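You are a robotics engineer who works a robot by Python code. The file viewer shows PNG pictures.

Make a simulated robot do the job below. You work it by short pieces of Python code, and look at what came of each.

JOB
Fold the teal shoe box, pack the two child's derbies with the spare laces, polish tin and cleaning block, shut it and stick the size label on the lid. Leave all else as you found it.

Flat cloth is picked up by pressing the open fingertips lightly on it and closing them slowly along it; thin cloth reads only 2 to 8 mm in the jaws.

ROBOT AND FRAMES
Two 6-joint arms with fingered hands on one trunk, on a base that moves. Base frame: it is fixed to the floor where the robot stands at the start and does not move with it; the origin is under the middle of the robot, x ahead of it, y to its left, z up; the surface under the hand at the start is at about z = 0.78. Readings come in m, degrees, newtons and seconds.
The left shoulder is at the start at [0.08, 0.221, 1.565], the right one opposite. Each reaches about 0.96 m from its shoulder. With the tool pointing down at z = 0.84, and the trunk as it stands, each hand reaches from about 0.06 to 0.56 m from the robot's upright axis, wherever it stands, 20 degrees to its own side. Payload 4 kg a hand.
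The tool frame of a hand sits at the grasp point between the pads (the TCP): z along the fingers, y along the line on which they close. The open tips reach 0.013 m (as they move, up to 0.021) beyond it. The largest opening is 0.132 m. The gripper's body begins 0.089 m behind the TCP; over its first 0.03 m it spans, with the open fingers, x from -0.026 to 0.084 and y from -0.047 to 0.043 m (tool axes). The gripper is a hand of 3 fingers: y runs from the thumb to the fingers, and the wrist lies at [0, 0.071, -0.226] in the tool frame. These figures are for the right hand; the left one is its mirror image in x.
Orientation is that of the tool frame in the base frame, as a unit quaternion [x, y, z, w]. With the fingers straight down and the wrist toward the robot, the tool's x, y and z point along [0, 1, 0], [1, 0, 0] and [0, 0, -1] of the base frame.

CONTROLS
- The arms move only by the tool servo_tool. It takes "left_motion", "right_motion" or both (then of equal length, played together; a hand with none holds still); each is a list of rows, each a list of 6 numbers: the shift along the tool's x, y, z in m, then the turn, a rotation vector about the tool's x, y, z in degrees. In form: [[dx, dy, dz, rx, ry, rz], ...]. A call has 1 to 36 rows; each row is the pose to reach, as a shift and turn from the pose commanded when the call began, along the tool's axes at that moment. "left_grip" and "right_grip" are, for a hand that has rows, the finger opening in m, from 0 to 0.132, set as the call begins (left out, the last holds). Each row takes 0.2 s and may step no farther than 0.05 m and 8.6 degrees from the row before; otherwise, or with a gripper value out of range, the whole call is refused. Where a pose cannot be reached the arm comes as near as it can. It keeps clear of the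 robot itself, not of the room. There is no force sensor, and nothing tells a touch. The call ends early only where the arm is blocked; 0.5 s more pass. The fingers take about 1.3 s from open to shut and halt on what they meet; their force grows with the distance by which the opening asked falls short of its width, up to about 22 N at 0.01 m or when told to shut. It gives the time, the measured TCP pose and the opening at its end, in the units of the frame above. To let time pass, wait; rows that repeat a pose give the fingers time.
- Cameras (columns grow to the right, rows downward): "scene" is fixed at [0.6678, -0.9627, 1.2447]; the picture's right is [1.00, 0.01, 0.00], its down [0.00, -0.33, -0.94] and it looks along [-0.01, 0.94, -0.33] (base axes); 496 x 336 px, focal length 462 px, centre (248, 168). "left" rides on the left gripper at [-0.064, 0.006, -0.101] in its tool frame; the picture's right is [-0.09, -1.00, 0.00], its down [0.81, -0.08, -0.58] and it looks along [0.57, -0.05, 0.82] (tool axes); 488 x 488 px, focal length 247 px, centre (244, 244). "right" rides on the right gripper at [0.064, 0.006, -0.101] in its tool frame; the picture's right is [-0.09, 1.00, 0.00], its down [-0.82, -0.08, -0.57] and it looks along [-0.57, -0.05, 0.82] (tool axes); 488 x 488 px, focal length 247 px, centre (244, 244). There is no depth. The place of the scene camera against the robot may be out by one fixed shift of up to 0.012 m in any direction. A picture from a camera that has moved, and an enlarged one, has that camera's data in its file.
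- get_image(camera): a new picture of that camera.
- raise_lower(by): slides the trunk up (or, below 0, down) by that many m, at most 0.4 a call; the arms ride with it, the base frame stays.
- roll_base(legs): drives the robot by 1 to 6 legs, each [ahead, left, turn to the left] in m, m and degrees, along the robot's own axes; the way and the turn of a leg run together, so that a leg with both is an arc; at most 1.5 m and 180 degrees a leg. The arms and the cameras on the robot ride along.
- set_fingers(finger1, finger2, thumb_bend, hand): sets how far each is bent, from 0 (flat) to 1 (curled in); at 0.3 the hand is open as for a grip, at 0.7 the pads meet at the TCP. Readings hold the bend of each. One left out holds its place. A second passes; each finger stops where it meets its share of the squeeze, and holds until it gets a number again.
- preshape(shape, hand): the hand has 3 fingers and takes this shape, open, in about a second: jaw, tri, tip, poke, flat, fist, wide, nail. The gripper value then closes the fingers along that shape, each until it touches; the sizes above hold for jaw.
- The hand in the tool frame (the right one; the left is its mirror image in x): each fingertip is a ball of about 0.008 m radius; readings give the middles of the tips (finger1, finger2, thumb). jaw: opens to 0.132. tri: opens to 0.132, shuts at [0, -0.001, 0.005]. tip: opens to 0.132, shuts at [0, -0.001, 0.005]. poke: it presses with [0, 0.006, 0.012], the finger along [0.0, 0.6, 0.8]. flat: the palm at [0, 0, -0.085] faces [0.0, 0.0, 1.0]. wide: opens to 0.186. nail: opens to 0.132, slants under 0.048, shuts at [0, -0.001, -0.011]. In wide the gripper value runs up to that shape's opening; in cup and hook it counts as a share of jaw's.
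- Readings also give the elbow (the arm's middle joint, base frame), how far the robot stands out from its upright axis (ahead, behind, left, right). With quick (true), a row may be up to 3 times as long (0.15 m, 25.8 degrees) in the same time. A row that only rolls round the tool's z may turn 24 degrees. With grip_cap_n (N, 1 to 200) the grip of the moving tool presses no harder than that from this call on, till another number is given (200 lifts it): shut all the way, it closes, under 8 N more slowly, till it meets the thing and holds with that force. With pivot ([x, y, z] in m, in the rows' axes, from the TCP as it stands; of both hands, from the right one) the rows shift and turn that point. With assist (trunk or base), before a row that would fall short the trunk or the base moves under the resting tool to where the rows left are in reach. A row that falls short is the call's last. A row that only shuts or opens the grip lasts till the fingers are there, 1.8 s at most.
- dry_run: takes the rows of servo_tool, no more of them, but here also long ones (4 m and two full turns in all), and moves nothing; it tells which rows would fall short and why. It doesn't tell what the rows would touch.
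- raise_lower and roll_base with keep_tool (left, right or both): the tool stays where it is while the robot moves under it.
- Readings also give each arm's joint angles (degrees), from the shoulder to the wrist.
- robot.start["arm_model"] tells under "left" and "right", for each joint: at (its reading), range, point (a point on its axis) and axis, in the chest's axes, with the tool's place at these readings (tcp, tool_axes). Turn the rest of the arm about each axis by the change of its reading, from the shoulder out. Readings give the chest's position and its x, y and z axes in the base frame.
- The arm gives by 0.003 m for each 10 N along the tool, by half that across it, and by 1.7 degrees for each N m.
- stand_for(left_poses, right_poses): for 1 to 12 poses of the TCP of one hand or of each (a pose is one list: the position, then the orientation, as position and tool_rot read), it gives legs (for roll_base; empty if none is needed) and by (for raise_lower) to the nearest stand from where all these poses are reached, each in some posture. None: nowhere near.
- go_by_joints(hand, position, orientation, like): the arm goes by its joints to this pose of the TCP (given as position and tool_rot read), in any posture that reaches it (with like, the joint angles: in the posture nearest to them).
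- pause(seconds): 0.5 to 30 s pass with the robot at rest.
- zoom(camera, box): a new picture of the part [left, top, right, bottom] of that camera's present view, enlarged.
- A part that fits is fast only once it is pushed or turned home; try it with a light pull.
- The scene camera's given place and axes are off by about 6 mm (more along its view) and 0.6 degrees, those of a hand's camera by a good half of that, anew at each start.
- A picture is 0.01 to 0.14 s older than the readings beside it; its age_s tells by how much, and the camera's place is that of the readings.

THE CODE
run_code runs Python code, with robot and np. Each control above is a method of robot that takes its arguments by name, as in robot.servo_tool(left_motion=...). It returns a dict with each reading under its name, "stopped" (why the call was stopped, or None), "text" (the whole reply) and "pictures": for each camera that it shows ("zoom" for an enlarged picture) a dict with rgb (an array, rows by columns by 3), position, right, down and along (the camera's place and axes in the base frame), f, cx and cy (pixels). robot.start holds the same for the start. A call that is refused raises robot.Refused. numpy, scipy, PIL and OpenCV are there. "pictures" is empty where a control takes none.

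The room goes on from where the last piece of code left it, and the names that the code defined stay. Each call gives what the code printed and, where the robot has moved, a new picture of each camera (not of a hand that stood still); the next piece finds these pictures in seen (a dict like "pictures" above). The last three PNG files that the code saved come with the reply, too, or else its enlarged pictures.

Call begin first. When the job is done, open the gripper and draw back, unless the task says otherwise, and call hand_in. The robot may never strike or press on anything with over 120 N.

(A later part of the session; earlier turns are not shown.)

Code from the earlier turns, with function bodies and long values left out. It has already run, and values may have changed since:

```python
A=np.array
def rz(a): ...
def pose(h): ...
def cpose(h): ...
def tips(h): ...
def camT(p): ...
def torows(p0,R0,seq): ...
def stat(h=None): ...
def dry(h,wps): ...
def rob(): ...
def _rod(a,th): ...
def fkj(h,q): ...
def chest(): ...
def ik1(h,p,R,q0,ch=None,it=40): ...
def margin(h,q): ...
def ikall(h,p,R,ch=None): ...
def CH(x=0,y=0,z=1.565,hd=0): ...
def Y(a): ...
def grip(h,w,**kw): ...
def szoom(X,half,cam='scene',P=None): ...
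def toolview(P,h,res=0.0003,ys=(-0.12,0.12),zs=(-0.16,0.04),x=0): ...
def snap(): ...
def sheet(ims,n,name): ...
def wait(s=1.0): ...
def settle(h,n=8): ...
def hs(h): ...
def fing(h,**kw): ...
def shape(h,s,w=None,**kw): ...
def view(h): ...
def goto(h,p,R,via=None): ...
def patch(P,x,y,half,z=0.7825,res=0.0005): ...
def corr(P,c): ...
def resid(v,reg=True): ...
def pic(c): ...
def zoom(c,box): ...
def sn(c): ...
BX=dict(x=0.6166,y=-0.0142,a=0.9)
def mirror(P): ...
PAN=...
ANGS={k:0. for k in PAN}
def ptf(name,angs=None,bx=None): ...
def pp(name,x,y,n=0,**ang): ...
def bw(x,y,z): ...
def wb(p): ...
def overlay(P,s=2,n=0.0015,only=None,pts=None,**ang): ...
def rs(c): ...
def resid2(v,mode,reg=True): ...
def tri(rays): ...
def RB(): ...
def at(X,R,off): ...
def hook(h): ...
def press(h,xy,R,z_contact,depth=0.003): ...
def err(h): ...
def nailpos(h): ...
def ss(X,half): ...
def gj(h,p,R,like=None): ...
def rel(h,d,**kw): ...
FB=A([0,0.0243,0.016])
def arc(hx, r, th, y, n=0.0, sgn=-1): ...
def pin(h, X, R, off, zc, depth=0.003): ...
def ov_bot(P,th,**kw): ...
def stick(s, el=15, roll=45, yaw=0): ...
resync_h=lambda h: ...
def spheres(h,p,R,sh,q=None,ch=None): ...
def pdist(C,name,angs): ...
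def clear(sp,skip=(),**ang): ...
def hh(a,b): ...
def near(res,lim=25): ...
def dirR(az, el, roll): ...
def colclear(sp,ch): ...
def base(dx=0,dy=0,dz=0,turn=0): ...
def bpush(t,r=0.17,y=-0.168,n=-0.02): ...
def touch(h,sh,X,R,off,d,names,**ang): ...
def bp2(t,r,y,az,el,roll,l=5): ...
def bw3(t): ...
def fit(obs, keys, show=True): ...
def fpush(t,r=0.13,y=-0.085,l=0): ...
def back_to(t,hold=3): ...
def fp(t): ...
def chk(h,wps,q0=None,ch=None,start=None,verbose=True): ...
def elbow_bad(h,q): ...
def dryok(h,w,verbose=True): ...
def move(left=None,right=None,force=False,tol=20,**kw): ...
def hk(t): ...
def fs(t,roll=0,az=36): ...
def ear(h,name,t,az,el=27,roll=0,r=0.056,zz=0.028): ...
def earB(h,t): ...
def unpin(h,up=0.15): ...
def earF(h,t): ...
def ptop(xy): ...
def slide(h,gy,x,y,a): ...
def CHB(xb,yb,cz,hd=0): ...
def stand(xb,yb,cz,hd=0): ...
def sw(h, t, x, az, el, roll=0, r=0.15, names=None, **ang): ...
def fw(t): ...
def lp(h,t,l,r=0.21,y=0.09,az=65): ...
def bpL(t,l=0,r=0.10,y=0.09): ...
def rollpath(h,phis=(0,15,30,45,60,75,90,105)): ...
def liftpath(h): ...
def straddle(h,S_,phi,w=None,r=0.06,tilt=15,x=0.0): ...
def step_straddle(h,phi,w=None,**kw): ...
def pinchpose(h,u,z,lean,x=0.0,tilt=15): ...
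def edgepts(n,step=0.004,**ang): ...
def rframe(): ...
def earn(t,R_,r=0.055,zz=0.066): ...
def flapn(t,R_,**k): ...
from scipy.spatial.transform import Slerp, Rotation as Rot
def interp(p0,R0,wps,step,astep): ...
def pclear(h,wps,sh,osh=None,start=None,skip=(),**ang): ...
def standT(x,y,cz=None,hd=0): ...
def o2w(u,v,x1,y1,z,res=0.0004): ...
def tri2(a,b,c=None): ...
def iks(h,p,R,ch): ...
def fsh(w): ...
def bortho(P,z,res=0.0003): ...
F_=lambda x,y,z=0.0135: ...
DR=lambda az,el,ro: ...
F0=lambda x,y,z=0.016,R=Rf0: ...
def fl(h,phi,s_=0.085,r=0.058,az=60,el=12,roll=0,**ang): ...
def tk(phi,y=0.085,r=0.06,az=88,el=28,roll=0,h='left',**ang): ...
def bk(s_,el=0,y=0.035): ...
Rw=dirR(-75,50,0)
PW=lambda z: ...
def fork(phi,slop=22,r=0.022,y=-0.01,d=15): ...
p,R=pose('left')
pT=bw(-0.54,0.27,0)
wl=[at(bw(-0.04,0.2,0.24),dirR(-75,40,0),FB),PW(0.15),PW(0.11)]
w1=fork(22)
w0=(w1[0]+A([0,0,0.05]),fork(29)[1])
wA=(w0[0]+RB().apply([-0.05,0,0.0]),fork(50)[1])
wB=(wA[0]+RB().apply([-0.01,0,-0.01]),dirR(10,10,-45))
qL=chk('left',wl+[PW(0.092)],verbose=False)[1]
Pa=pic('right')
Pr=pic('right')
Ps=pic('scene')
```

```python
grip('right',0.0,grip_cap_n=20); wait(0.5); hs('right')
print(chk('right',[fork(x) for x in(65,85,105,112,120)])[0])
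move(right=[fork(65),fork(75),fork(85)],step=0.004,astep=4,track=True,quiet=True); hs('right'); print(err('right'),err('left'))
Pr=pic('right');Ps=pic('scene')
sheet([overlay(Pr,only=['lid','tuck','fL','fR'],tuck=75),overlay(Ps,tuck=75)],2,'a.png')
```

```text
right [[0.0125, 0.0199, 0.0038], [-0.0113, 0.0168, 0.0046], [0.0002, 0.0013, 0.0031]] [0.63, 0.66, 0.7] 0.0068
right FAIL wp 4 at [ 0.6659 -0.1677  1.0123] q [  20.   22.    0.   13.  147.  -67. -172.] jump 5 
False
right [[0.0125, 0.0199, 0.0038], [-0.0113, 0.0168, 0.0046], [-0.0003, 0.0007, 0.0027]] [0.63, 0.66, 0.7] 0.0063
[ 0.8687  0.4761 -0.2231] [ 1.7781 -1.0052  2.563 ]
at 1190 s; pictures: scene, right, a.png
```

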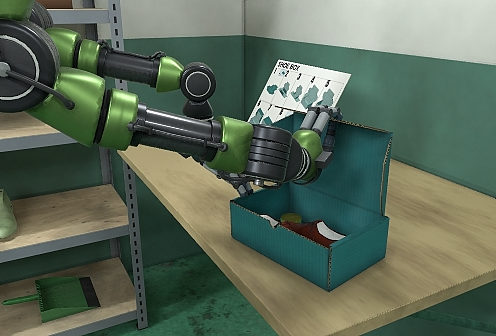

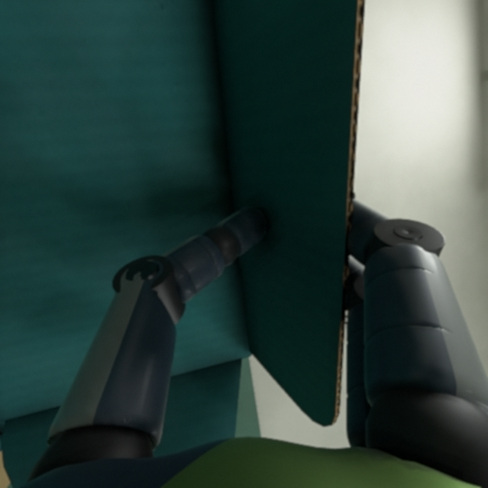

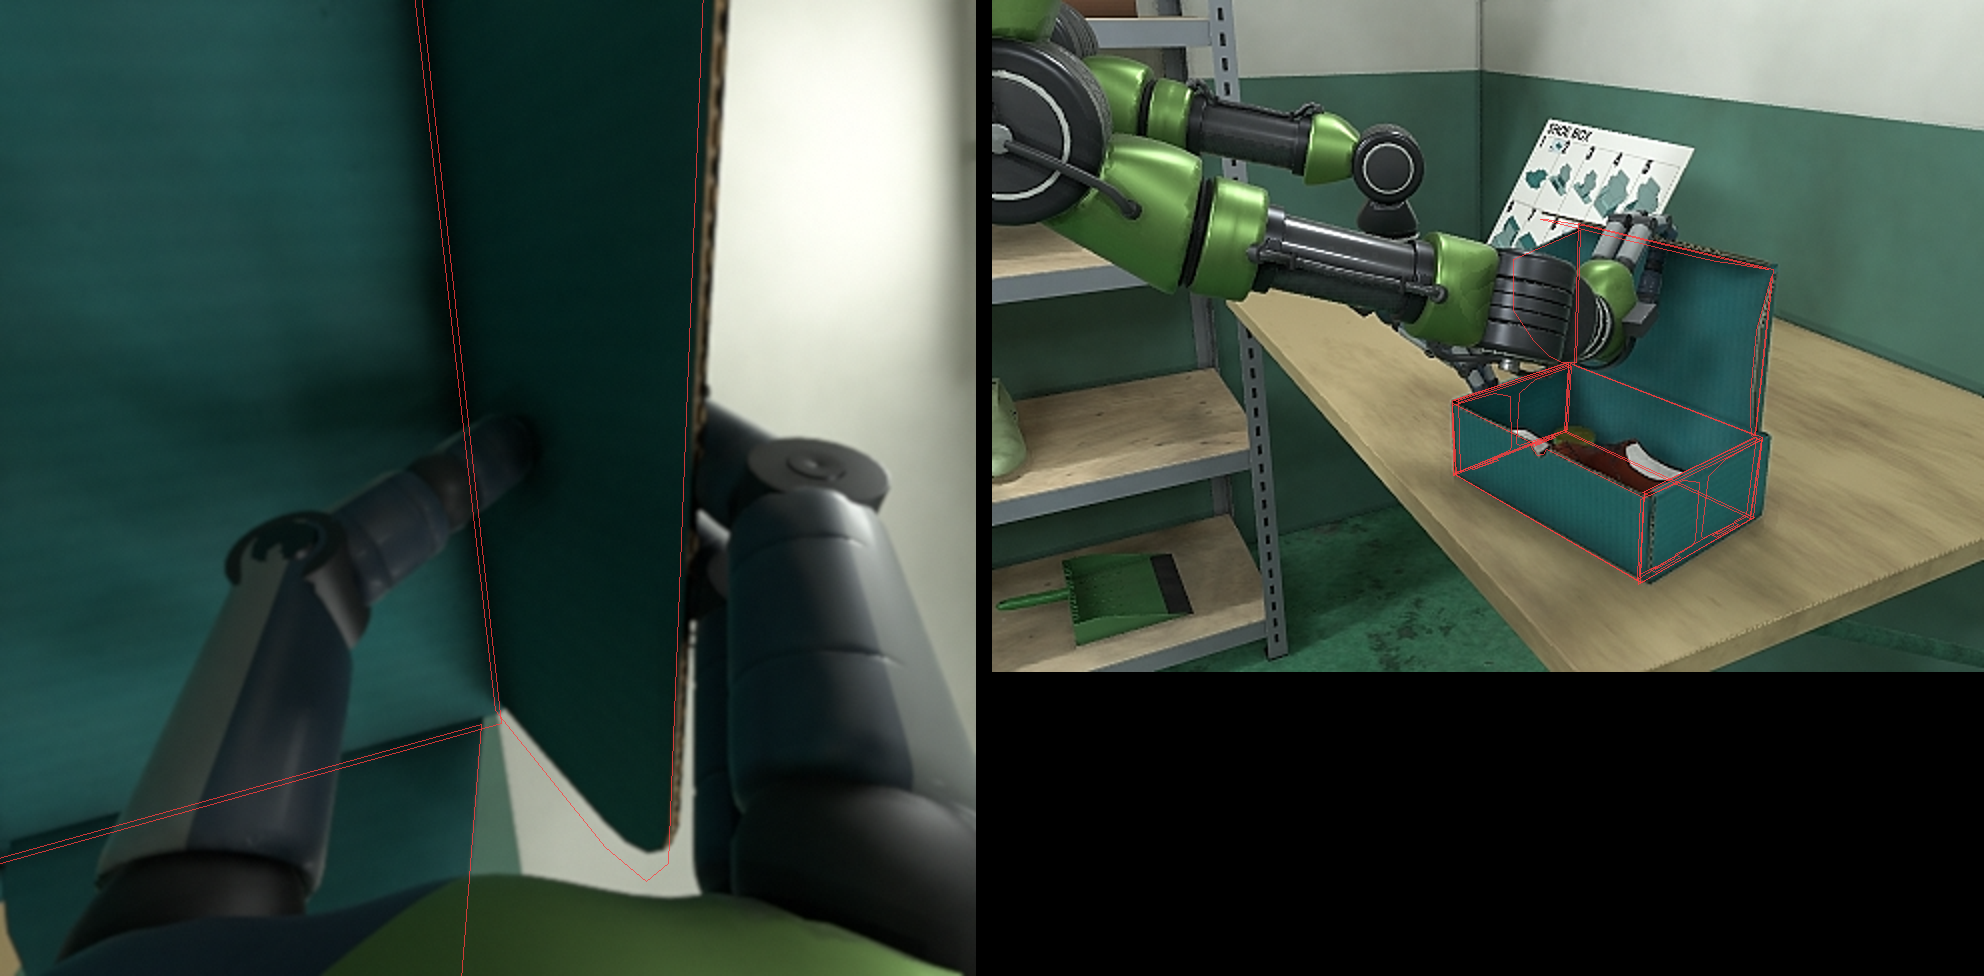

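```python
print(near(clear(spheres('right',*fork(112),fsh(0.006)),skip=['tuck'],tuck=100),30))
move(right=[fork(95),fork(105),fork(112)],step=0.004,astep=4,track=True,quiet=True); print(err('right'),err('left'))
Pa=pic('right');Psa=pic('scene')
move(right=[fork(100),fork(88),fork(78)],step=0.006,astep=6,track=True,quiet=True)
grip('right',0.06,grip_cap_n=200); wait(0.5)
p,R=cpose('right'); move(right=[(p+RB().apply([-0.05,0,0.012]),R),(p+RB().apply([-0.10,0,0.0]),R)],step=0.015,quiet=True); wait(1)
Pr=pic('right');Ps=pic('scene')
sheet([overlay(Pa,only=['lid','tuck','fL','fR'],tuck=99),overlay(Psa,tuck=99)],2,'a.png')
sheet([overlay(Pr,only=['lid','tuck','fL','fR'],tuck=65),overlay(Ps,tuck=65)],2,'b.png')
```

```text
{'tip': (16, 'lid'), 'thumb': (2, 'lid'), 'cuff': (12, 'F'), 'wrist': (15, 'F')}
[ 0.3443 -0.5506 -3.0257] [ 1.9883 -1.6803  2.663 ]
right FAIL wp 1 at [ 0.5657 -0.1918  1.0286] q [ 32. -21.   0.  96.  62. -44. -83.] jump 4 elbow
Traceback (most recent call last):
  File "code213", line 6, in <module>
    p,R=cpose('right'); move(right=[(p+RB().apply([-0.05,0,0.012]),R),(p+RB().apply([-0.10,0,0.0]),R)],step=0.015,quiet=True); wait(1)
                        ~~~~^^^^^^^^^^^^^^^^^^^^^^^^^^^^^^^^^^^^^^^^^^^^^^^^^^^^^^^^^^^^^^^^^^^^^^^^^^^^^^^^^^^^^^^^^^^^^^^^^
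  File "code71", line 17, in move
    chk(h,w); raise RuntimeError('path not reachable')
              ^^^^^^^^^^^^^^^^^^^^^^^^^^^^^^^^^^^^^^^^
RuntimeError: path not reachable
at 1197 s; pictures: scene, right
```

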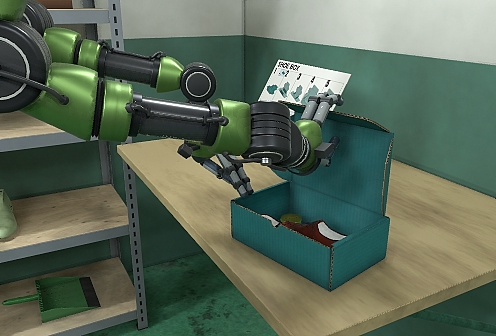

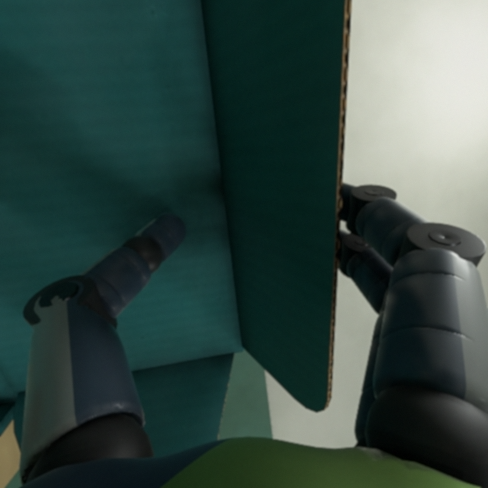

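```python
p,R=cpose('right'); wr=[(p+RB().apply([-0.04,0,0.012]),R),(p+RB().apply([-0.085,0.03,0.02]),dirR(0,0,0))]
pclear('right',wr,fsh(0.06),'flat',tuck=66)
move(right=wr,step=0.015,quiet=True); wait(1)
Pr=pic('right');Ps=pic('scene')
sheet([overlay(Pa,only=['lid','tuck','fL','fR'],tuck=99),overlay(Psa,tuck=99)],2,'a.png')
sheet([overlay(Pr,only=['lid','tuck','fL','fR'],tuck=65),overlay(Ps,tuck=65)],2,'b.png')
```

```text
wp 0 (13, 'tuck', 'finger') (131, 'cam', 'finger')
 wp 1 (18, 'tuck', 'tip') (89, 'cam', 'wrist')
at 1200 s; pictures: scene, right, a.png, b.png
```

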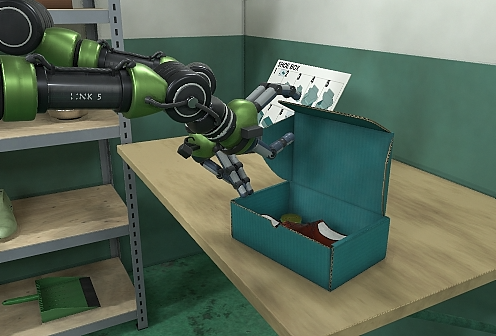

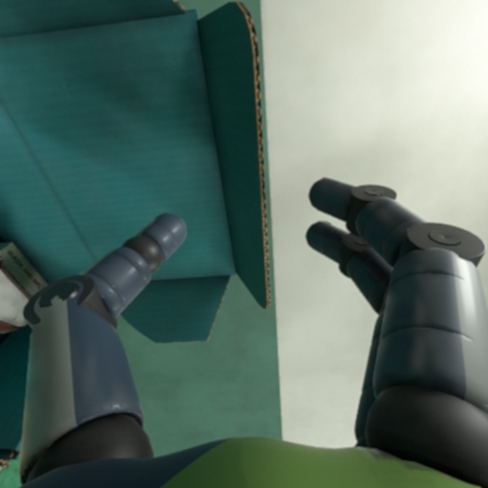

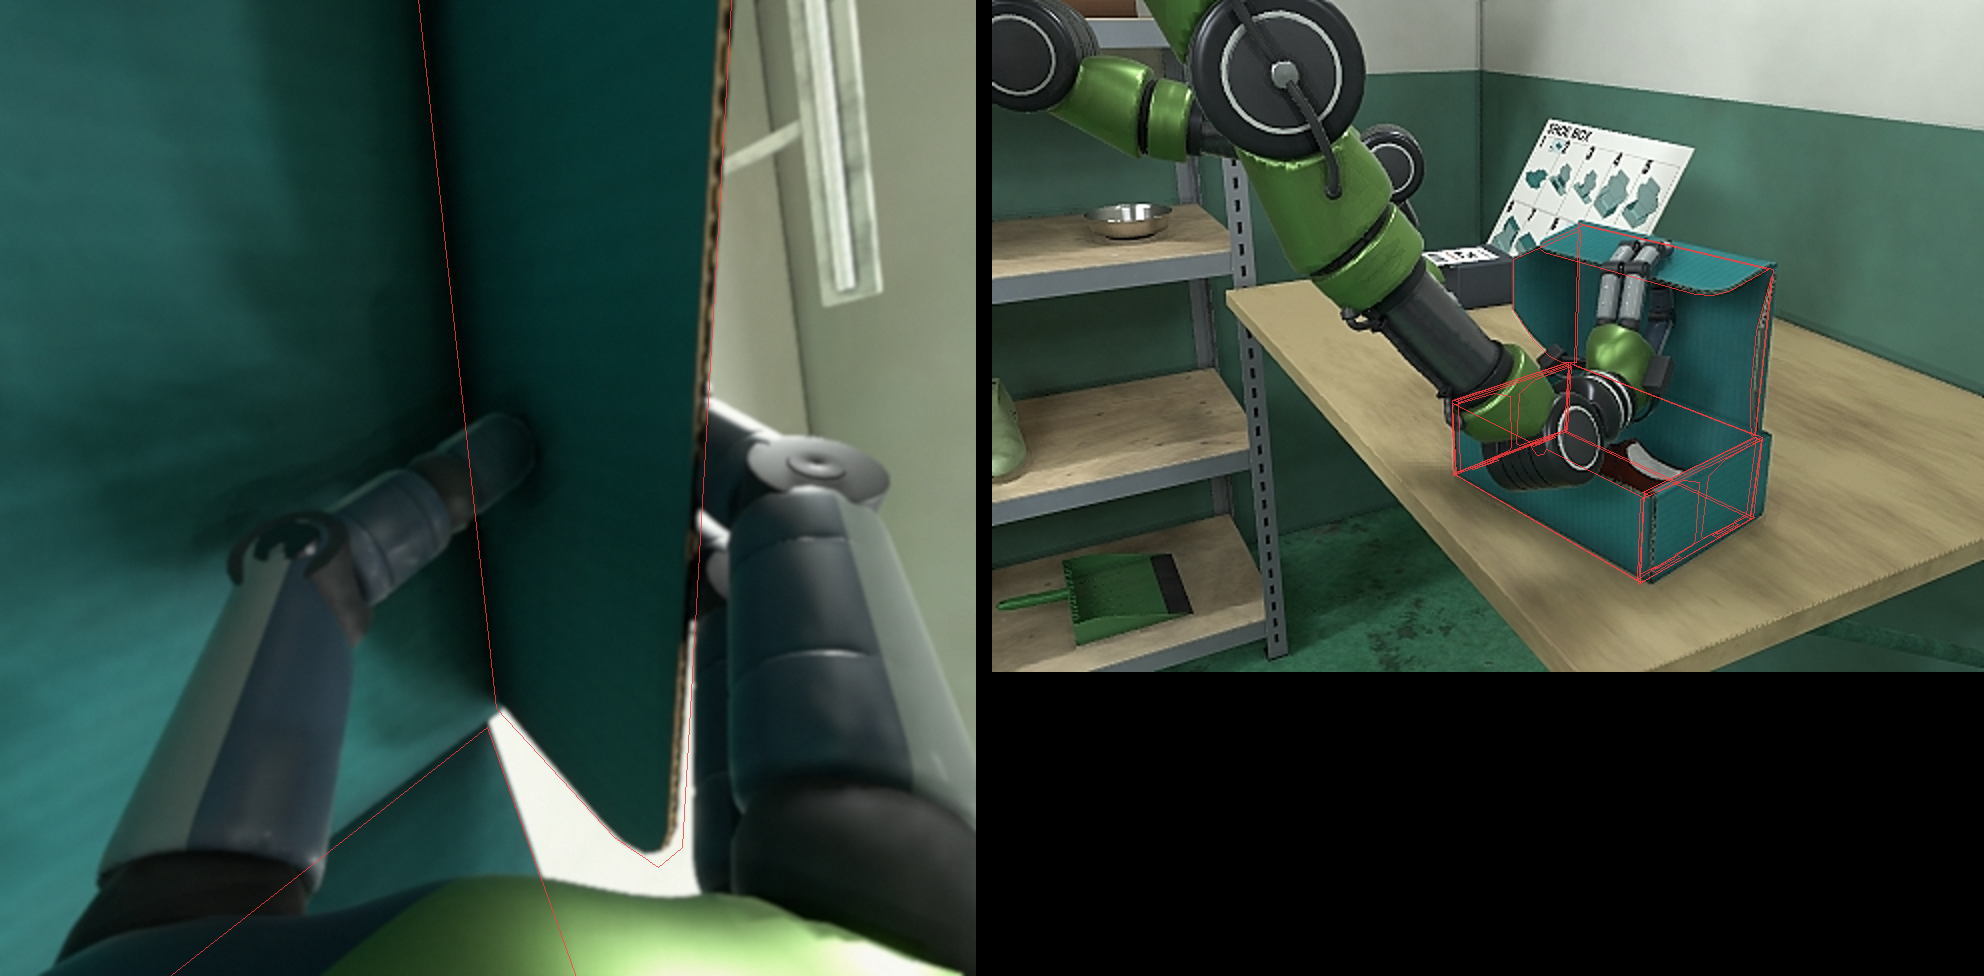

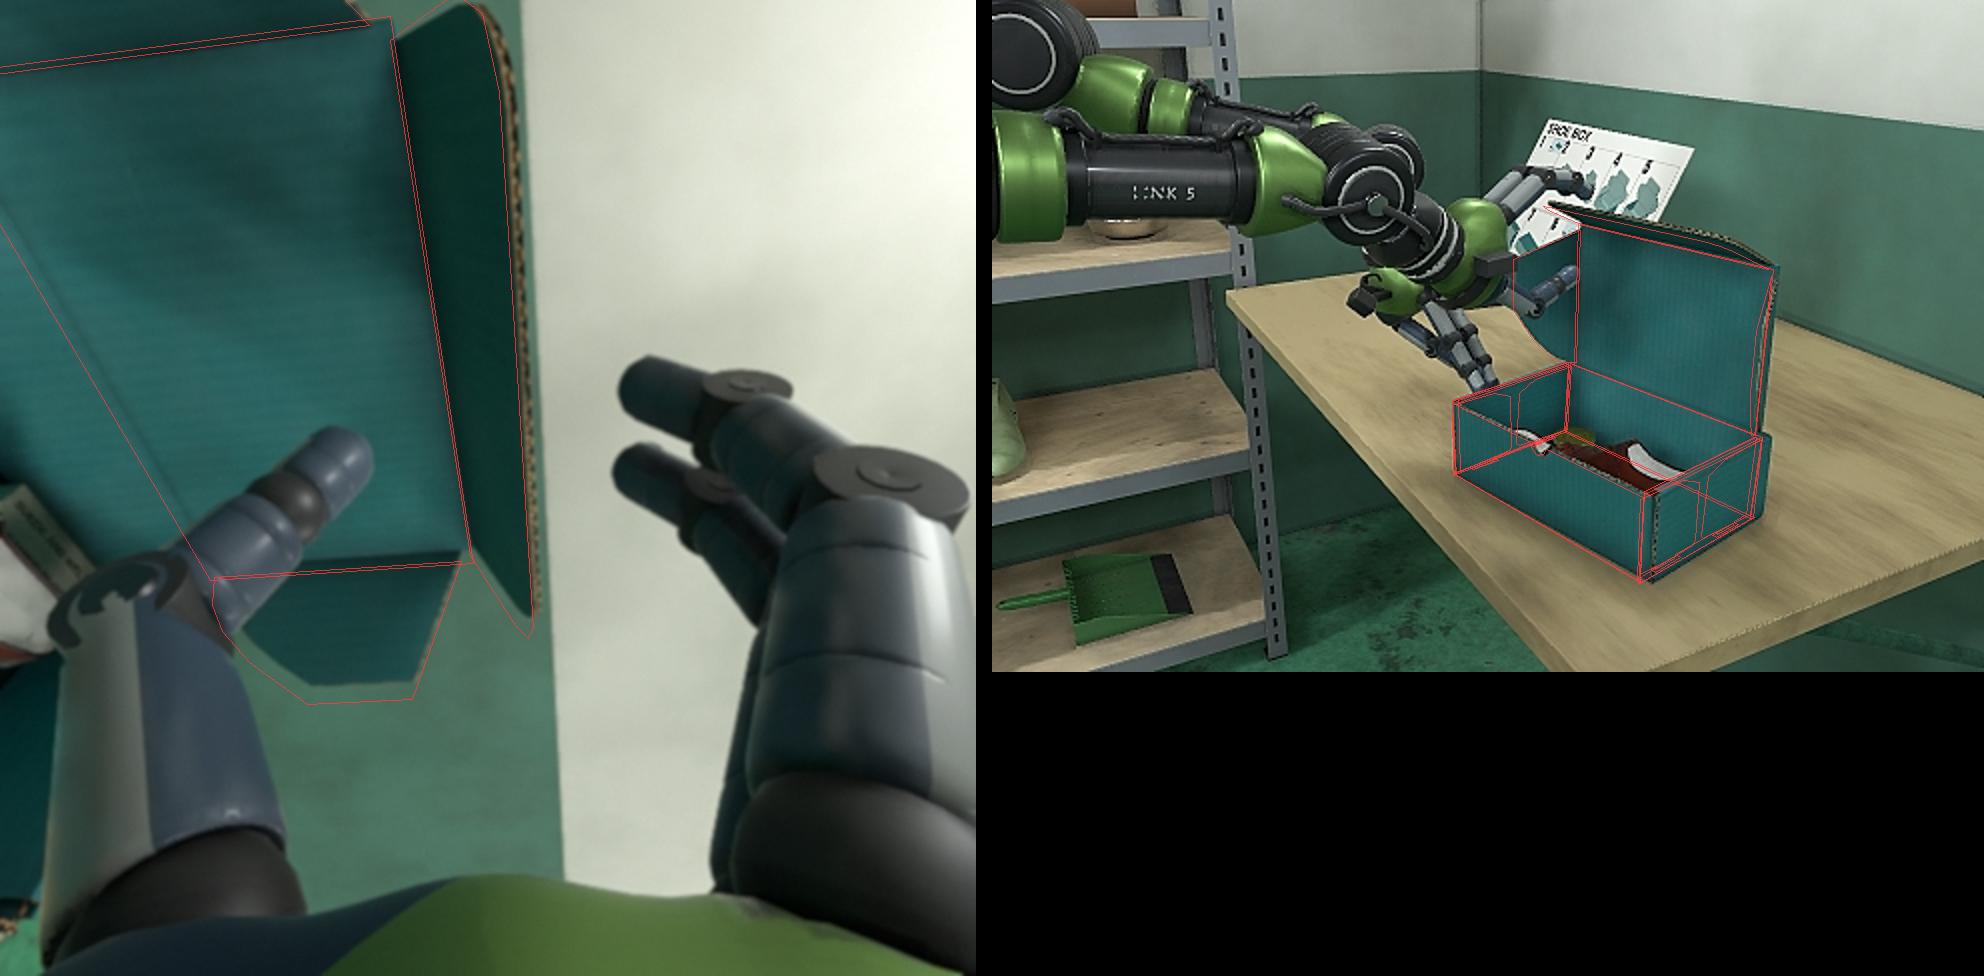

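```python
ANGS['tuck']=63
p,R=cpose('left'); move(left=(p+A([0,0,0.012]),R),step=0.004,track=True,quiet=True)
move(left=[PW(0.14),at(bw(-0.07,0.25,0.2),dirR(-60,30,0),FB)],quiet=True)
def fp(h,phi,lid=None,s_=0.105,r=0.05,beta=52,back=0,dyaw=0):
    s=1 if h=='left' else -1; n_='fL' if s==1 else 'fR'; an={n_:phi}
    if lid is not None: an['lid']=lid
    X=pp(n_,0.165+s_,s*(0.1175+r),0,**an)
    Rm=ptf(n_,{**ANGS,**an,n_:phi-dyaw})[0]; es,er,en=Rm[:,0],s*Rm[:,1],Rm[:,2]
    z=-er*np.cos(np.radians(beta))-es*np.sin(np.radians(beta)); y=-en; R_=Rot.from_matrix(np.c_[np.cross(y,z),y,z])
    return at(X-z*back,R_,A([0,0,0.004]))
for st in[(-0.52,0,1.44),(-0.55,0,1.48),(-0.5,0,1.5)]:
    ch=CHB(*st)
    for h in('right',):
        w0=fp(h,65,back=0.05); qs=[q for q in ikall(h,*w0,ch) if q[5]<0]; print(st,np.round(qs[0]) if qs else None,end=' ')
        if qs: chk(h,[fp(h,65),fp(h,98,dyaw=6),fp(h,98,25,dyaw=6),fp(h,98,53,dyaw=6)],qs[0],ch,w0)
for ph,l,w in((65,3,0.035),(98,3,0.003),(98,30,0.003),(98,53,0.003),(98,53,0.03)):
    for h in('right','left'):
        W=fp(h,ph,l,dyaw=6*(ph>70)); print(h,ph,l,wb(W[0]).round(3),near(clear(spheres(h,*W,fsh(w)),skip=['fL','fR'],fL=ph,fR=ph,lid=l),25))
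```

```text
(-0.52, 0, 1.44) [   9.   -0.    0.  117.   55. -104.   63.] right ok margin 14 [-14. -22.   0.  87. 132. -34. -45.]
(-0.55, 0, 1.48) [  8.   2.   0. 107.  54. -99.  57.] right ok margin 19 [-12. -14.   0.  73. 135. -40. -50.]
(-0.5, 0, 1.5) [  9.  -6.   0. 113.  54. -98.  54.] right ok margin 20 [-15. -18.   0.  72. 144. -42. -59.]
right 65 3 [ 0.038 -0.14   0.193] {}
left 65 3 [0.038 0.14  0.193] {}
right 98 3 [ 0.033 -0.11   0.193] {'cam': (24, 'tuck')}
left 98 3 [0.033 0.11  0.193] {'cam': (24, 'tuck')}
right 98 30 [-0.01  -0.11   0.157] {'cam': (24, 'tuck')}
left 98 30 [-0.01   0.11   0.157] {'cam': (24, 'tuck')}
right 98 53 [-0.031 -0.11   0.114] {'finger': (6, 'spR'), 'tip': (6, 'spR'), 'thumb': (21, 'F'), 'cam': (24, 'tuck')}
left 98 53 [-0.031  0.11   0.114] {'finger': (6, 'spL'), 'tip': (6, 'spL'), 'thumb': (21, 'F'), 'cam': (24, 'tuck')}
right 98 53 [-0.031 -0.11   0.114] {'finger': (13, 'spR'), 'tip': (7, 'SR'), 'thumb': (21, 'F'), 'cam': (24, 'tuck')}
left 98 53 [-0.031  0.11   0.114] {'finger': (13, 'spL'), 'tip': (7, 'SL'), 'thumb': (21, 'F'), 'cam': (24, 'tuck')}
at 1203 s; pictures: scene, right, left
```

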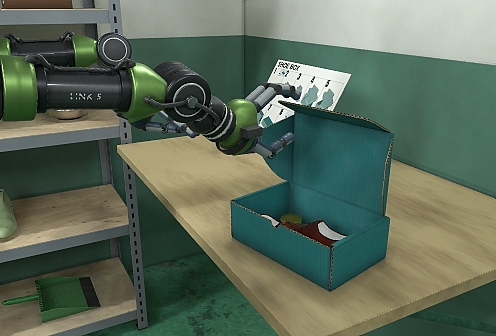

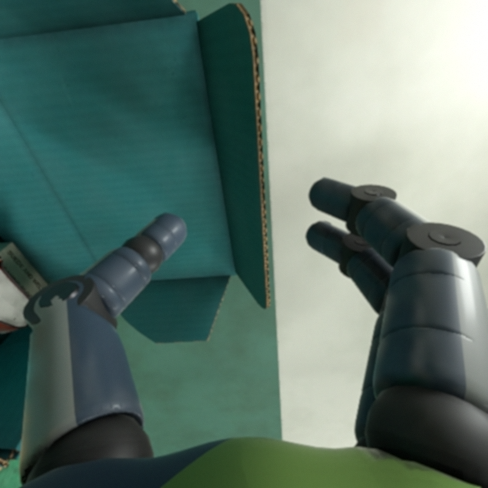

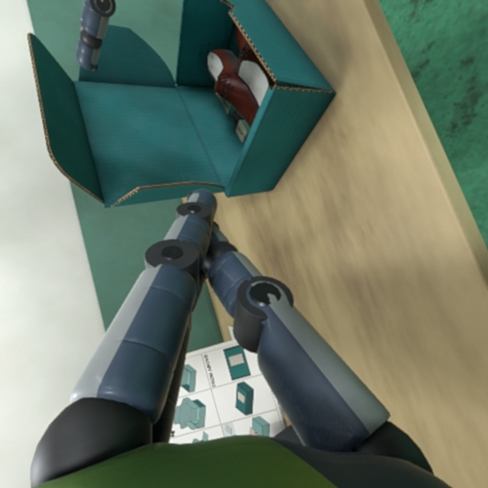

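```python
print(BX,ANGS)
stat()
```

```text
{'x': np.float64(0.6027731461342503), 'y': np.float64(-0.17154841565790213), 'a': np.float64(13.512108542930218)} {'bot': 0.0, 'F': np.float64(87.65091317353574), 'B': np.float64(87.22258524199913), 'lid': np.float64(3.1428907083245674), 'tuck': 63, 'eFL': 90, 'eBL': 90, 'SL': 90, 'spL': 90, 'IL': 90, 'fL': np.float64(66.30177918196851), 'slot0L': 0.0, 'slot1L': 0.0, 'eFR': 90, 'eBR': 90, 'SR': 90, 'spR': 90, 'IR': 90, 'fR': np.float64(63.87338748170191), 'slot0R': 0.0, 'slot1R': 0.0}
left p [0.4533 0.0715 0.9646] err mm [-5.1 -2.5 -2.4] deg 0.2 z [ 0.6  -0.63 -0.5 ] y [ 0.34 -0.36  0.87] w 0.0 q [-16.0, -11.9, 0.0, 102.5, 14.2, -76.1, -45.7]
right p [ 0.5728 -0.1566  1.0471] err mm [-0.4  2.6 -1.5] deg 0.2 z [ 0.97  0.23 -0.  ] y [0. 0. 1.] w 0.0603 q [7.8, -25.4, 0.0, 109.1, 10.0, -34.3, -13.1]
at 1203 s; pictures: none, as the robot has not moved
```

```python
Ps=pic('scene'); Pl=pic('left'); Pr=pic('right')
overlay(Ps).save('a.png'); overlay(Pl).save('b.png'); overlay(Pr).save('c.png')
for k,v in PAN.items(): print(k,v)
```

```text
bot (None, None, None, [(-0.0815, -0.127), (0.0815, -0.127), (0.0815, 0.127), (-0.0815, 0.127)])
F ('bot', (-0.0815, 0), (0, 1, 0), [(-0.0815, -0.1245), (-0.0815, 0.1245), (-0.164, 0.1245), (-0.164, 0.011), (-0.157, 0.007), (-0.154, 0), (-0.157, -0.007), (-0.164, -0.011), (-0.164, -0.1245)])
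B ('bot', (0.0815, 0), (0, -1, 0), [(0.0815, -0.1245), (0.0815, 0.1245), (0.165, 0.1245), (0.165, -0.1245)])
lid ('B', (0.165, 0), (0, -1, 0), [(0.165, -0.1175), (0.165, 0.1175), (0.325, 0.1175), (0.325, -0.1175)])
tuck ('lid', (0.325, 0), (0, -1, 0), [(0.325, -0.112), (0.325, 0.112), (0.382, 0.112), (0.396, 0.106), (0.402, 0.092), (0.402, -0.092), (0.396, -0.106), (0.382, -0.112)])
eFL ('F', (0, 0.1245), (1, 0, 0), [(-0.0845, 0.1245), (-0.0845, 0.1985), (-0.088, 0.2025), (-0.147, 0.2025), (-0.158, 0.18), (-0.162, 0.1245)])
eBL ('B', (0, 0.1245), (1, 0, 0), [(0.0845, 0.1245), (0.0845, 0.1985), (0.088, 0.2025), (0.147, 0.2025), (0.158, 0.18), (0.162, 0.1245)])
SL ('bot', (0, 0.127), (1, 0, 0), [(-0.083, 0.127), (0.083, 0.127), (0.083, 0.212), (-0.083, 0.212)])
spL ('SL', (0, 0.212), (1, 0, 0), [(-0.0785, 0.212), (0.0785, 0.212), (0.0785, 0.219), (-0.0785, 0.219)])
IL ('spL', (0, 0.219), (1, 0, 0), [(-0.0785, 0.219), (0.0785, 0.219), (0.076, 0.2995), (0.057, 0.2995), (0.056, 0.303), (0.031, 0.303), (0.03, 0.2995), (-0.03, 0.2995), (-0.031, 0.303), (-0.056, 0.303), (-0.057, 0.2995), (-0.076, 0.2995)])
fL ('lid', (0, 0.1175), (1, 0, 0), [(0.168, 0.1175), (0.171, 0.135), (0.18, 0.15), (0.2, 0.168), (0.236, 0.191), (0.292, 0.191), (0.318, 0.1175)])
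slot0L ('bot', (0, 0), (1, 0, 0), [(0.026, 0.12), (0.06, 0.12), (0.06, 0.1245), (0.026, 0.1245)])
slot1L ('bot', (0, 0), (1, 0, 0), [(-0.026, 0.12), (-0.06, 0.12), (-0.06, 0.1245), (-0.026, 0.1245)])
eFR ('F', (0, -0.1245), (-1, 0, 0), [(-0.0845, -0.1245), (-0.0845, -0.1985), (-0.088, -0.2025), (-0.147, -0.2025), (-0.158, -0.18), (-0.162, -0.1245)])
eBR ('B', (0, -0.1245), (-1, 0, 0), [(0.0845, -0.1245), (0.0845, -0.1985), (0.088, -0.2025), (0.147, -0.2025), (0.158, -0.18), (0.162, -0.1245)])
SR ('bot', (0, -0.127), (-1, 0, 0), [(-0.083, -0.127), (0.083, -0.127), (0.083, -0.212), (-0.083, -0.212)])
spR ('SR', (0, -0.212), (-1, 0, 0), [(-0.0785, -0.212), (0.0785, -0.212), (0.0785, -0.219), (-0.0785, -0.219)])
IR ('spR', (0, -0.219), (-1, 0, 0), [(-0.0785, -0.219), (0.0785, -0.219), (0.076, -0.2995), (0.057, -0.2995), (0.056, -0.303), (0.031, -0.303), (0.03, -0.2995), (-0.03, -0.2995), (-0.031, -0.303), (-0.056, -0.303), (-0.057, -0.2995), (-0.076, -0.2995)])
fR ('lid', (0, -0.1175), (-1, 0, 0), [(0.168, -0.1175), (0.171, -0.135), (0.18, -0.15), (0.2, -0.168), (0.236, -0.191), (0.292, -0.191), (0.318, -0.1175)])
slot0R ('bot', (0, 0), (1, 0, 0), [(0.026, -0.12), (0.06, -0.12), (0.06, -0.1245), (0.026, -0.1245)])
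slot1R ('bot', (0, 0), (1, 0, 0), [(-0.026, -0.12), (-0.06, -0.12), (-0.06, -0.1245), (-0.026, -0.1245)])
at 1203 s; pictures: a.png, b.png, c.png
```

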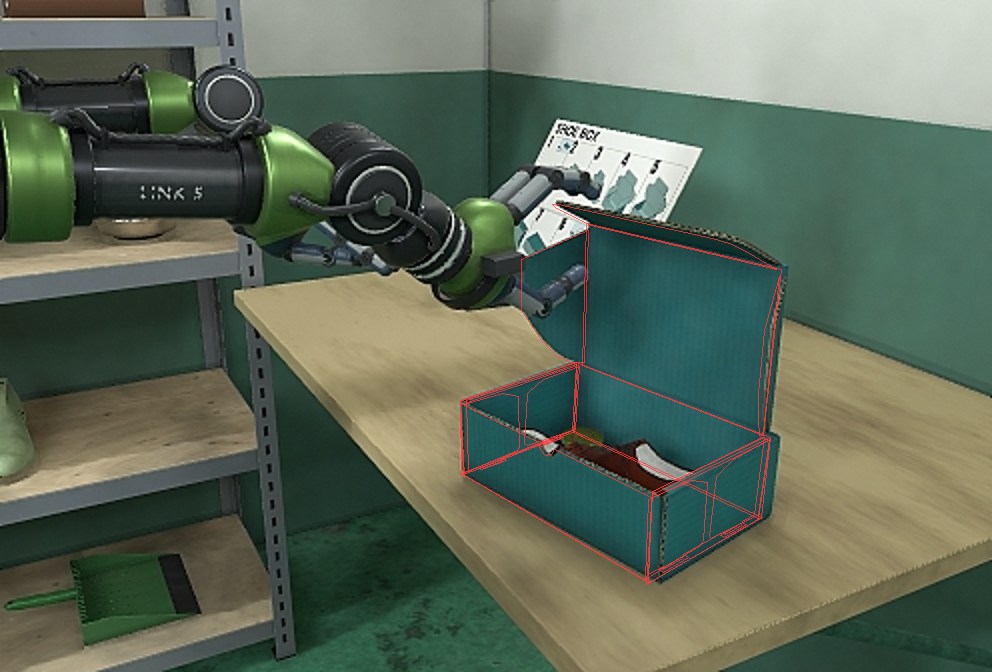

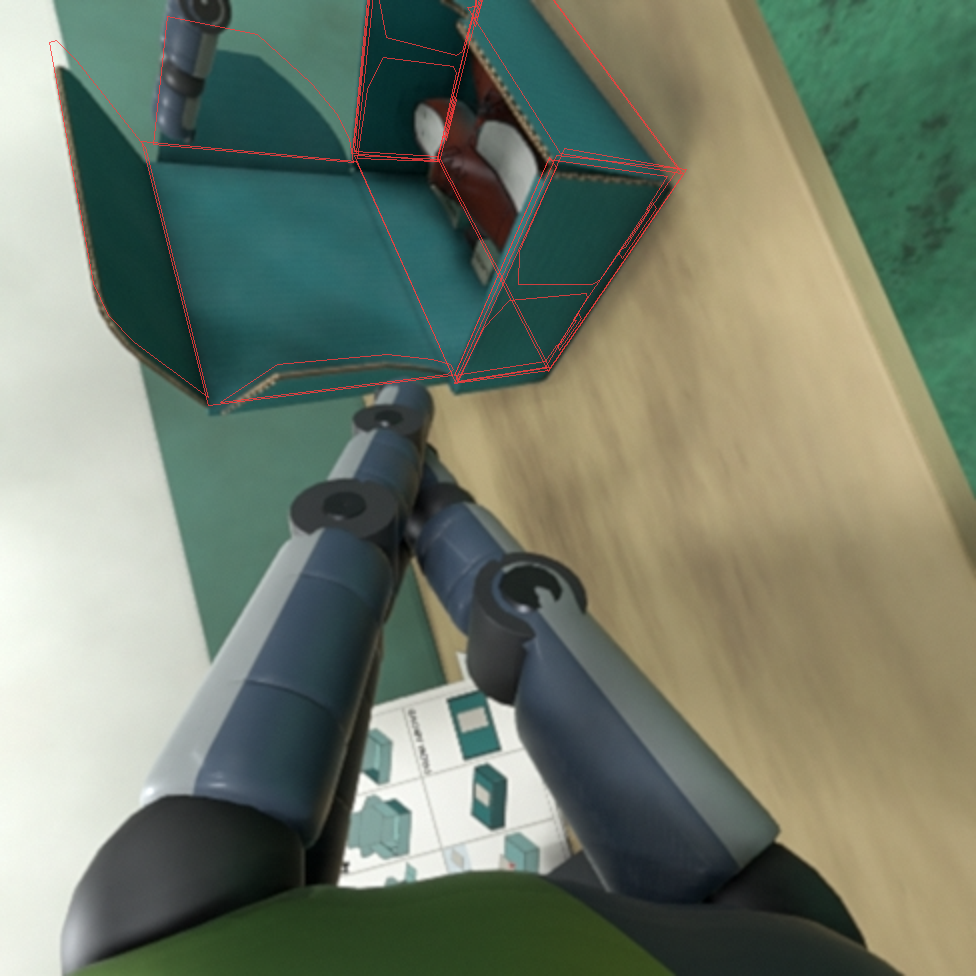

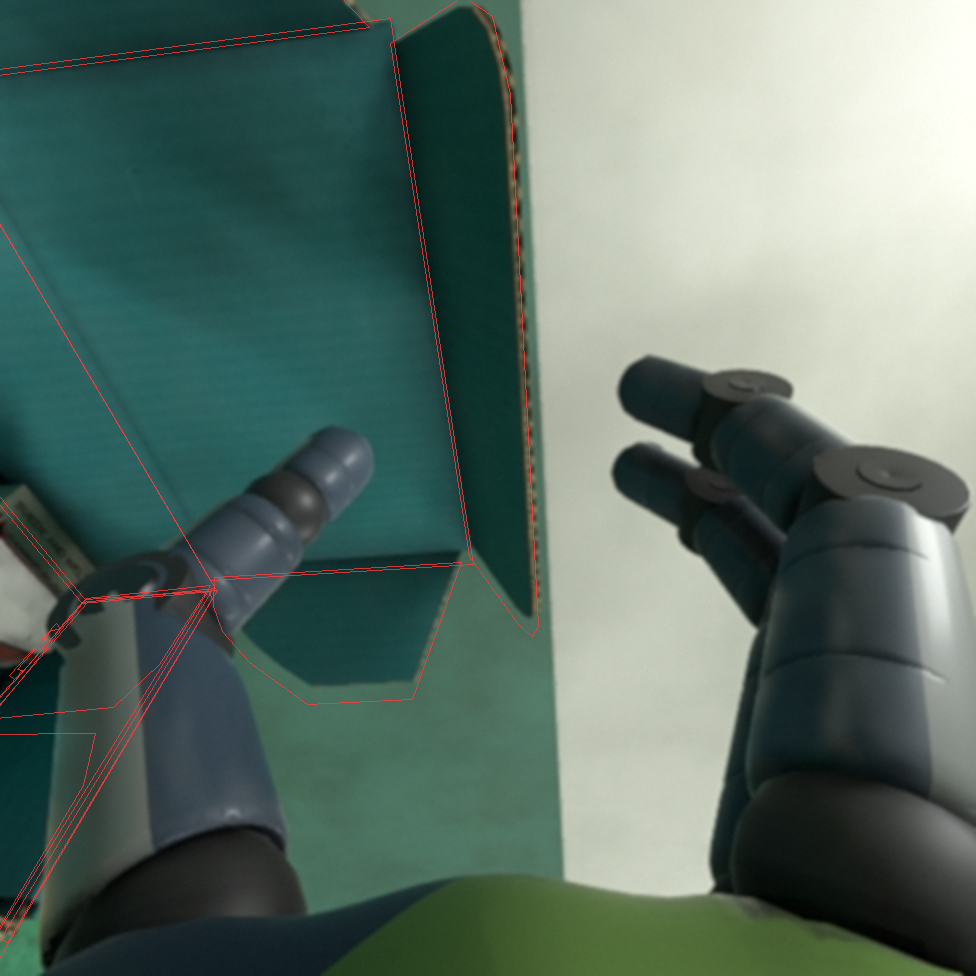

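```python
obs=[(Ps,2,(660,583),'bot',(-0.083,-0.129)),(Ps,2,(771,513),'bot',(0.083,-0.129)),(Ps,2,(466,476),'bot',(-0.083,0.129)),
(Ps,2,(779,437),'B',(0.165,-0.127)),(Ps,2,(787,268),'lid',(0.325,-0.1175)),
(Pl,2,(674,181),'bot',(-0.083,0.129)),(Pl,2,(549,375),'bot',(0.083,0.129)),(Pl,2,(455,392),'B',(0.165,0.127)),(Pl,2,(210,413),'lid',(0.325,0.1175)),
(Pr,2,(468,547),'lid',(0.325,-0.1175)),(Pr,2,(394,42),'lid',(0.325,0.1175))]
fit(obs[:-1],['x','y','a','B','lid'])
sheet([overlay(Ps),overlay(Pl),overlay(Pr)],2,'a.png')
```

```text
{'x': 611.1, 'y': -170.9, 'a': 14.8, 'B': 88.0, 'lid': 2.1} res mm [ 1.3 -0.2  0.1  2.1 -1.1 -1.8  0.2 -1.8  1.4 -1.2  3.  -0.7 -0.8  3.1 -0.1 -0.7 -0.1 -0.3  3.5  1.2]
at 1203 s; pictures: a.png
```

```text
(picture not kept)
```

```python
for h in('left','right'):
    phi=ANGS['fL' if h=='left' else 'fR']
    for w,an,wd in[(fp(h,phi,back=0.06),{},0.035),(fp(h,phi),{},0.035),(fp(h,98,dyaw=6),{'fL':98,'fR':98},0.003),(fp(h,98,30,dyaw=6),{'fL':98,'fR':98,'lid':30},0.003),(fp(h,98,52,dyaw=6),{'fL':98,'fR':98,'lid':52},0.003)]:
        print(h,wb(w[0]).round(3),'z',(RB().inv()*w[1]).apply([0,0,1]).round(2),'y',(RB().inv()*w[1]).apply([0,1,0]).round(2),iks(h,*w,CHB(-0.55,0,1.48)))
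        print('    ',clear(spheres(h,*w,fsh(wd)),skip=('fL','fR'),**an))
```

```text
left [0.002 0.153 0.24 ] z [ 0.56 -0.25 -0.79] y [0.4  0.92 0.  ] [([8, 2, 0, 110, -126, 100, -121], 15, ''), ([8, 2, 0, 110, 54, -100, 59], 15, '')]
     {'finger': (67, 'tuck'), 'tip': (57, 'tuck'), 'thumb': (42, 'tuck'), 'palm': (94, 'tuck'), 'cuff': (101, 'tuck'), 'cam': (89, 'tuck'), 'wrist': (188, 'tuck')}
left [0.036 0.139 0.193] z [ 0.56 -0.25 -0.79] y [0.4  0.92 0.  ] [([6, 5, 0, 98, -128, 92, -126], 22, ''), ([6, 5, 0, 98, 52, -92, 54], 22, '')]
     {'finger': (53, 'lid'), 'tip': (38, 'lid'), 'thumb': (39, 'tuck'), 'palm': (45, 'tuck'), 'cuff': (51, 'tuck'), 'cam': (41, 'tuck'), 'wrist': (137, 'tuck')}
left [0.032 0.11  0.193] z [ 0.62  0.02 -0.79] y [-0.03  1.   -0.  ] [([-7, -2, 0, 106, -142, 66, -99], 22, ''), ([-7, -2, 0, 106, 38, -66, 81], 41, '')]
     {'finger': (36, 'tuck'), 'tip': (31, 'lid'), 'thumb': (27, 'tuck'), 'palm': (26, 'tuck'), 'cuff': (30, 'tuck'), 'cam': (24, 'tuck'), 'wrist': (114, 'tuck')}
left [-0.012  0.11   0.156] z [ 0.91  0.02 -0.41] y [-0.03  1.   -0.02] [([-10, -18, 0, 100, -111, 32, -150], 22, ''), ([-10, -18, 0, 100, 69, -32, 30], 47, '')]
     {'finger': (36, 'tuck'), 'tip': (31, 'lid'), 'thumb': (27, 'tuck'), 'palm': (26, 'tuck'), 'cuff': (30, 'tuck'), 'cam': (24, 'tuck'), 'wrist': (114, 'tuck')}
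left [-0.032  0.11   0.115] z [ 1.    0.02 -0.04] y [-0.02  1.   -0.03] [([-12, -14, 0, 74, -46, 40, 131], 41, ''), ([-12, -14, 0, 74, 134, -40, -49], 29, '')]
     {'finger': (6, 'SL'), 'tip': (7, 'IL'), 'thumb': (22, 'F'), 'palm': (26, 'tuck'), 'cuff': (30, 'tuck'), 'cam': (24, 'tuck'), 'wrist': (114, 'tuck')}
right [ 0.004 -0.157  0.24 ] z [ 0.55  0.27 -0.79] y [ 0.44 -0.9   0.  ] [([9, 3, 0, 109, -126, 102, -122], 13, ''), ([9, 3, 0, 109, 54, -102, 58], 13, '')]
     {'finger': (70, 'tuck'), 'tip': (59, 'tuck'), 'thumb': (43, 'tuck'), 'palm': (96, 'tuck'), 'cuff': (103, 'tuck'), 'cam': (91, 'tuck'), 'wrist': (190, 'tuck')}
right [ 0.037 -0.141  0.193] z [ 0.55  0.27 -0.79] y [ 0.44 -0.9   0.  ] [([6, 6, 0, 97, -127, 94, -128], 20, ''), ([6, 6, 0, 97, 53, -94, 52], 20, '')]
     {'finger': (53, 'lid'), 'tip': (38, 'lid'), 'thumb': (40, 'tuck'), 'palm': (47, 'tuck'), 'cuff': (54, 'tuck'), 'cam': (42, 'tuck'), 'wrist': (140, 'tuck')}
right [ 0.032 -0.11   0.193] z [ 0.62 -0.02 -0.79] y [-0.03 -1.   -0.  ] [([-7, -2, 0, 106, -142, 66, -99], 21, ''), ([-7, -2, 0, 106, 38, -66, 81], 41, '')]
     {'finger': (36, 'tuck'), 'tip': (31, 'lid'), 'thumb': (27, 'tuck'), 'palm': (26, 'tuck'), 'cuff': (30, 'tuck'), 'cam': (24, 'tuck'), 'wrist': (114, 'tuck')}
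right [-0.012 -0.11   0.156] z [ 0.91 -0.02 -0.41] y [-0.03 -1.   -0.02] [([-10, -18, 0, 100, -111, 31, -149], 22, ''), ([-10, -18, 0, 100, 69, -32, 31], 47, '')]
     {'finger': (36, 'tuck'), 'tip': (31, 'lid'), 'thumb': (27, 'tuck'), 'palm': (26, 'tuck'), 'cuff': (30, 'tuck'), 'cam': (24, 'tuck'), 'wrist': (114, 'tuck')}
right [-0.032 -0.11   0.115] z [ 1.   -0.02 -0.04] y [-0.02 -1.   -0.03] [([-12, -14, 0, 74, -45, 39, 130], 41, ''), ([-12, -14, 0, 74, 135, -39, -50], 29, '')]
     {'finger': (6, 'SR'), 'tip': (7, 'IR'), 'thumb': (22, 'F'), 'palm': (26, 'tuck'), 'cuff': (30, 'tuck'), 'cam': (24, 'tuck'), 'wrist': (61, 'table')}
at 1203 s; pictures: none, as the robot has not moved
```

```python
move(left=(bw(-0.12,0.42,0.33),dirR(-20,30,45)),right=(bw(-0.12,0.08,0.33),dirR(10,25,-45)))
move(left=(bw(-0.10,0.44,0.33),dirR(-20,45,90)),right=(bw(-0.10,0.10,0.33),dirR(20,45,-90)))
shape('left','jaw',0.035); grip('right',0.035)
p=bw(-0.55,0,0); print(p); standT(p[0],p[1],1.48+0.069*0+0.069,BX['a'])
stat()
```

```text
right FAIL wp 0 at [ 0.4964 -0.1314  1.096 ] q [ 15. -30.   0. 130.  33. -78.  -2.] jump 6 elbow
Traceback (most recent call last):
  File "code220", line 1, in <module>
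    move(left=(bw(-0.12,0.42,0.33),dirR(-20,30,45)),right=(bw(-0.12,0.08,0.33),dirR(10,25,-45)))
    ~~~~^^^^^^^^^^^^^^^^^^^^^^^^^^^^^^^^^^^^^^^^^^^^^^^^^^^^^^^^^^^^^^^^^^^^^^^^^^^^^^^^^^^^^^^^
  File "code71", line 17, in move
    chk(h,w); raise RuntimeError('path not reachable')
              ^^^^^^^^^^^^^^^^^^^^^^^^^^^^^^^^^^^^^^^^
RuntimeError: path not reachable
at 1203 s; pictures: scene
```

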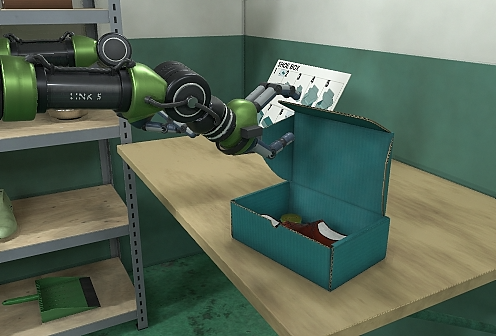

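```python
p=bw(-0.68,0.27,0); standT(p[0],p[1],None,BX['a'])
p=bw(-0.68,0.0,0); standT(p[0],p[1],None,BX['a'])
stat(); print(wb(pose('left')[0]),wb(pose('right')[0]))
L1=(bw(-0.15,0.17,0.27),dirR(-20,30,45)); R1=(bw(-0.15,-0.17,0.27),dirR(20,30,-45))
L2=(bw(-0.14,0.17,0.30),dirR(-22,48,90)); R2=(bw(-0.14,-0.17,0.30),dirR(22,48,-90))
chk('left',[L1,L2]); chk('right',[R1,R2])
```

```text
None
robot T [-0.1164 -0.0851] 14.7 chest z 1.5481
None
robot T [-0.0489 -0.3454] 14.8 chest z 1.5479
left p [ 0.3919 -0.2314  0.9664] err mm [0. 0. 0.] deg 0.0 z [ 0.61 -0.62 -0.5 ] y [ 0.35 -0.36  0.87] w 0.0 q [-16.1, -11.8, 0.0, 102.3, 14.2, -76.0, -45.6]
right p [ 0.5137 -0.456   1.0464] err mm [0. 0. 0.] deg 0.0 z [ 0.97  0.24 -0.  ] y [0. 0. 1.] w 0.0603 q [7.9, -25.3, 0.0, 109.2, 9.9, -34.7, -13.0]
[-0.2273 -0.0024  0.1864] [-0.1672 -0.2507  0.2664]
left ok margin 18 [ 12.  -3.   0. 112.  56. -97.  54.]
right ok margin 18 [ 11.  -3.   0. 112.  55. -97.  54.]
at 1208 s; pictures: scene, right, left
```

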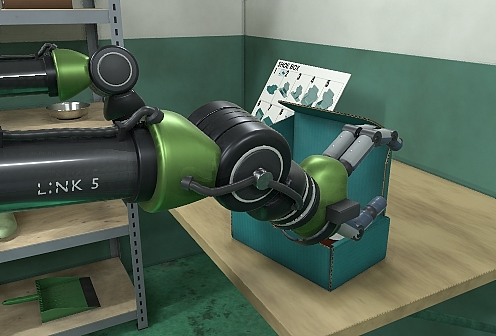

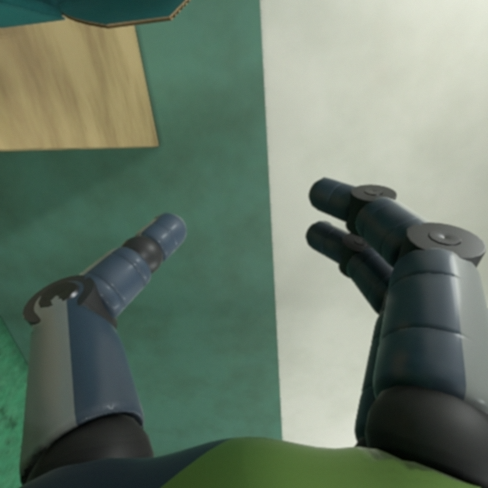

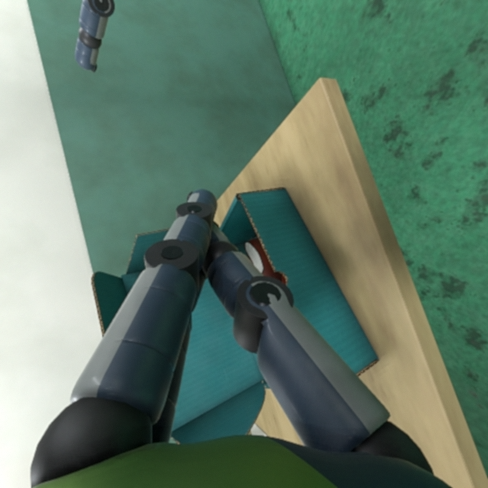

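```python
L1=(bw(-0.17,0.17,0.28),dirR(-20,30,45)); R1=(bw(-0.17,-0.17,0.28),dirR(20,30,-45))
L2=(bw(-0.17,0.18,0.34),dirR(-22,48,90)); R2=(bw(-0.17,-0.18,0.34),dirR(22,48,-90))
move(left=L1,right=R1,quiet=True); shape('left','jaw',0.035)
move(left=L2,right=R2,lg=0.035,rg=0.035)
p=bw(-0.55,0.0,0); standT(p[0],p[1],1.48,BX['a'])
print(wb(pose('left')[0]),wb(pose('right')[0]))
move(left=fp('left',ANGS['fL'],back=0.07),right=fp('right',ANGS['fR'],back=0.07))
Ps=pic('scene'); Pl=pic('left'); Pr=pic('right')
overlay(Ps).save('a.png'); overlay(Pl).save('b.png'); overlay(Pr).save('c.png')
```

```text
left [[-0.0117, 0.026, 0.005], [0.0113, 0.0255, 0.0049], [0.0001, -0.027, 0.0039]] [0.59, 0.6, 0.59] 0.0349
left p [ 0.4004 -0.0431  1.1201] err mm [-0.3 -2.7  0.1] deg 0.1 z [ 0.66 -0.08 -0.74] y [ 0.12  0.99 -0.  ] w 0.0349 q [13.8, -6.2, 0.0, 122.3, 57.0, -102.0, 58.8]
right p [ 0.4906 -0.3879  1.1185] err mm [-2.2  0.5 -1.5] deg 0.2 z [ 0.53  0.4  -0.74] y [ 0.6 -0.8 -0. ] w 0.0345 q [14.7, -5.5, 0.0, 121.6, 57.7, -103.2, 58.2]
None
None
robot T [ 0.0828 -0.3091] 14.3 chest z 1.4803
[-0.0395  0.1767  0.2713] [-0.0402 -0.1804  0.2739]
left p [ 0.5677 -0.0218  1.0277] err mm [-0.4 -0.8 -0.5] deg 0.1 z [ 0.61 -0.09 -0.79] y [0.15 0.99 0.  ] w 0.0349 q [8.5, 0.1, 0.0, 113.4, 53.9, -100.5, 60.8]
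right p [ 0.6521 -0.325   1.0237] err mm [ 1.6  0.5 -4.5] deg 0.2 z [ 0.46  0.41 -0.79] y [ 0.66 -0.75 -0.  ] w 0.0345 q [9.8, 2.0, 0.0, 110.6, 55.2, -103.3, 57.9]
at 1224 s; pictures: scene, right, left, a.png, b.png, c.png
```

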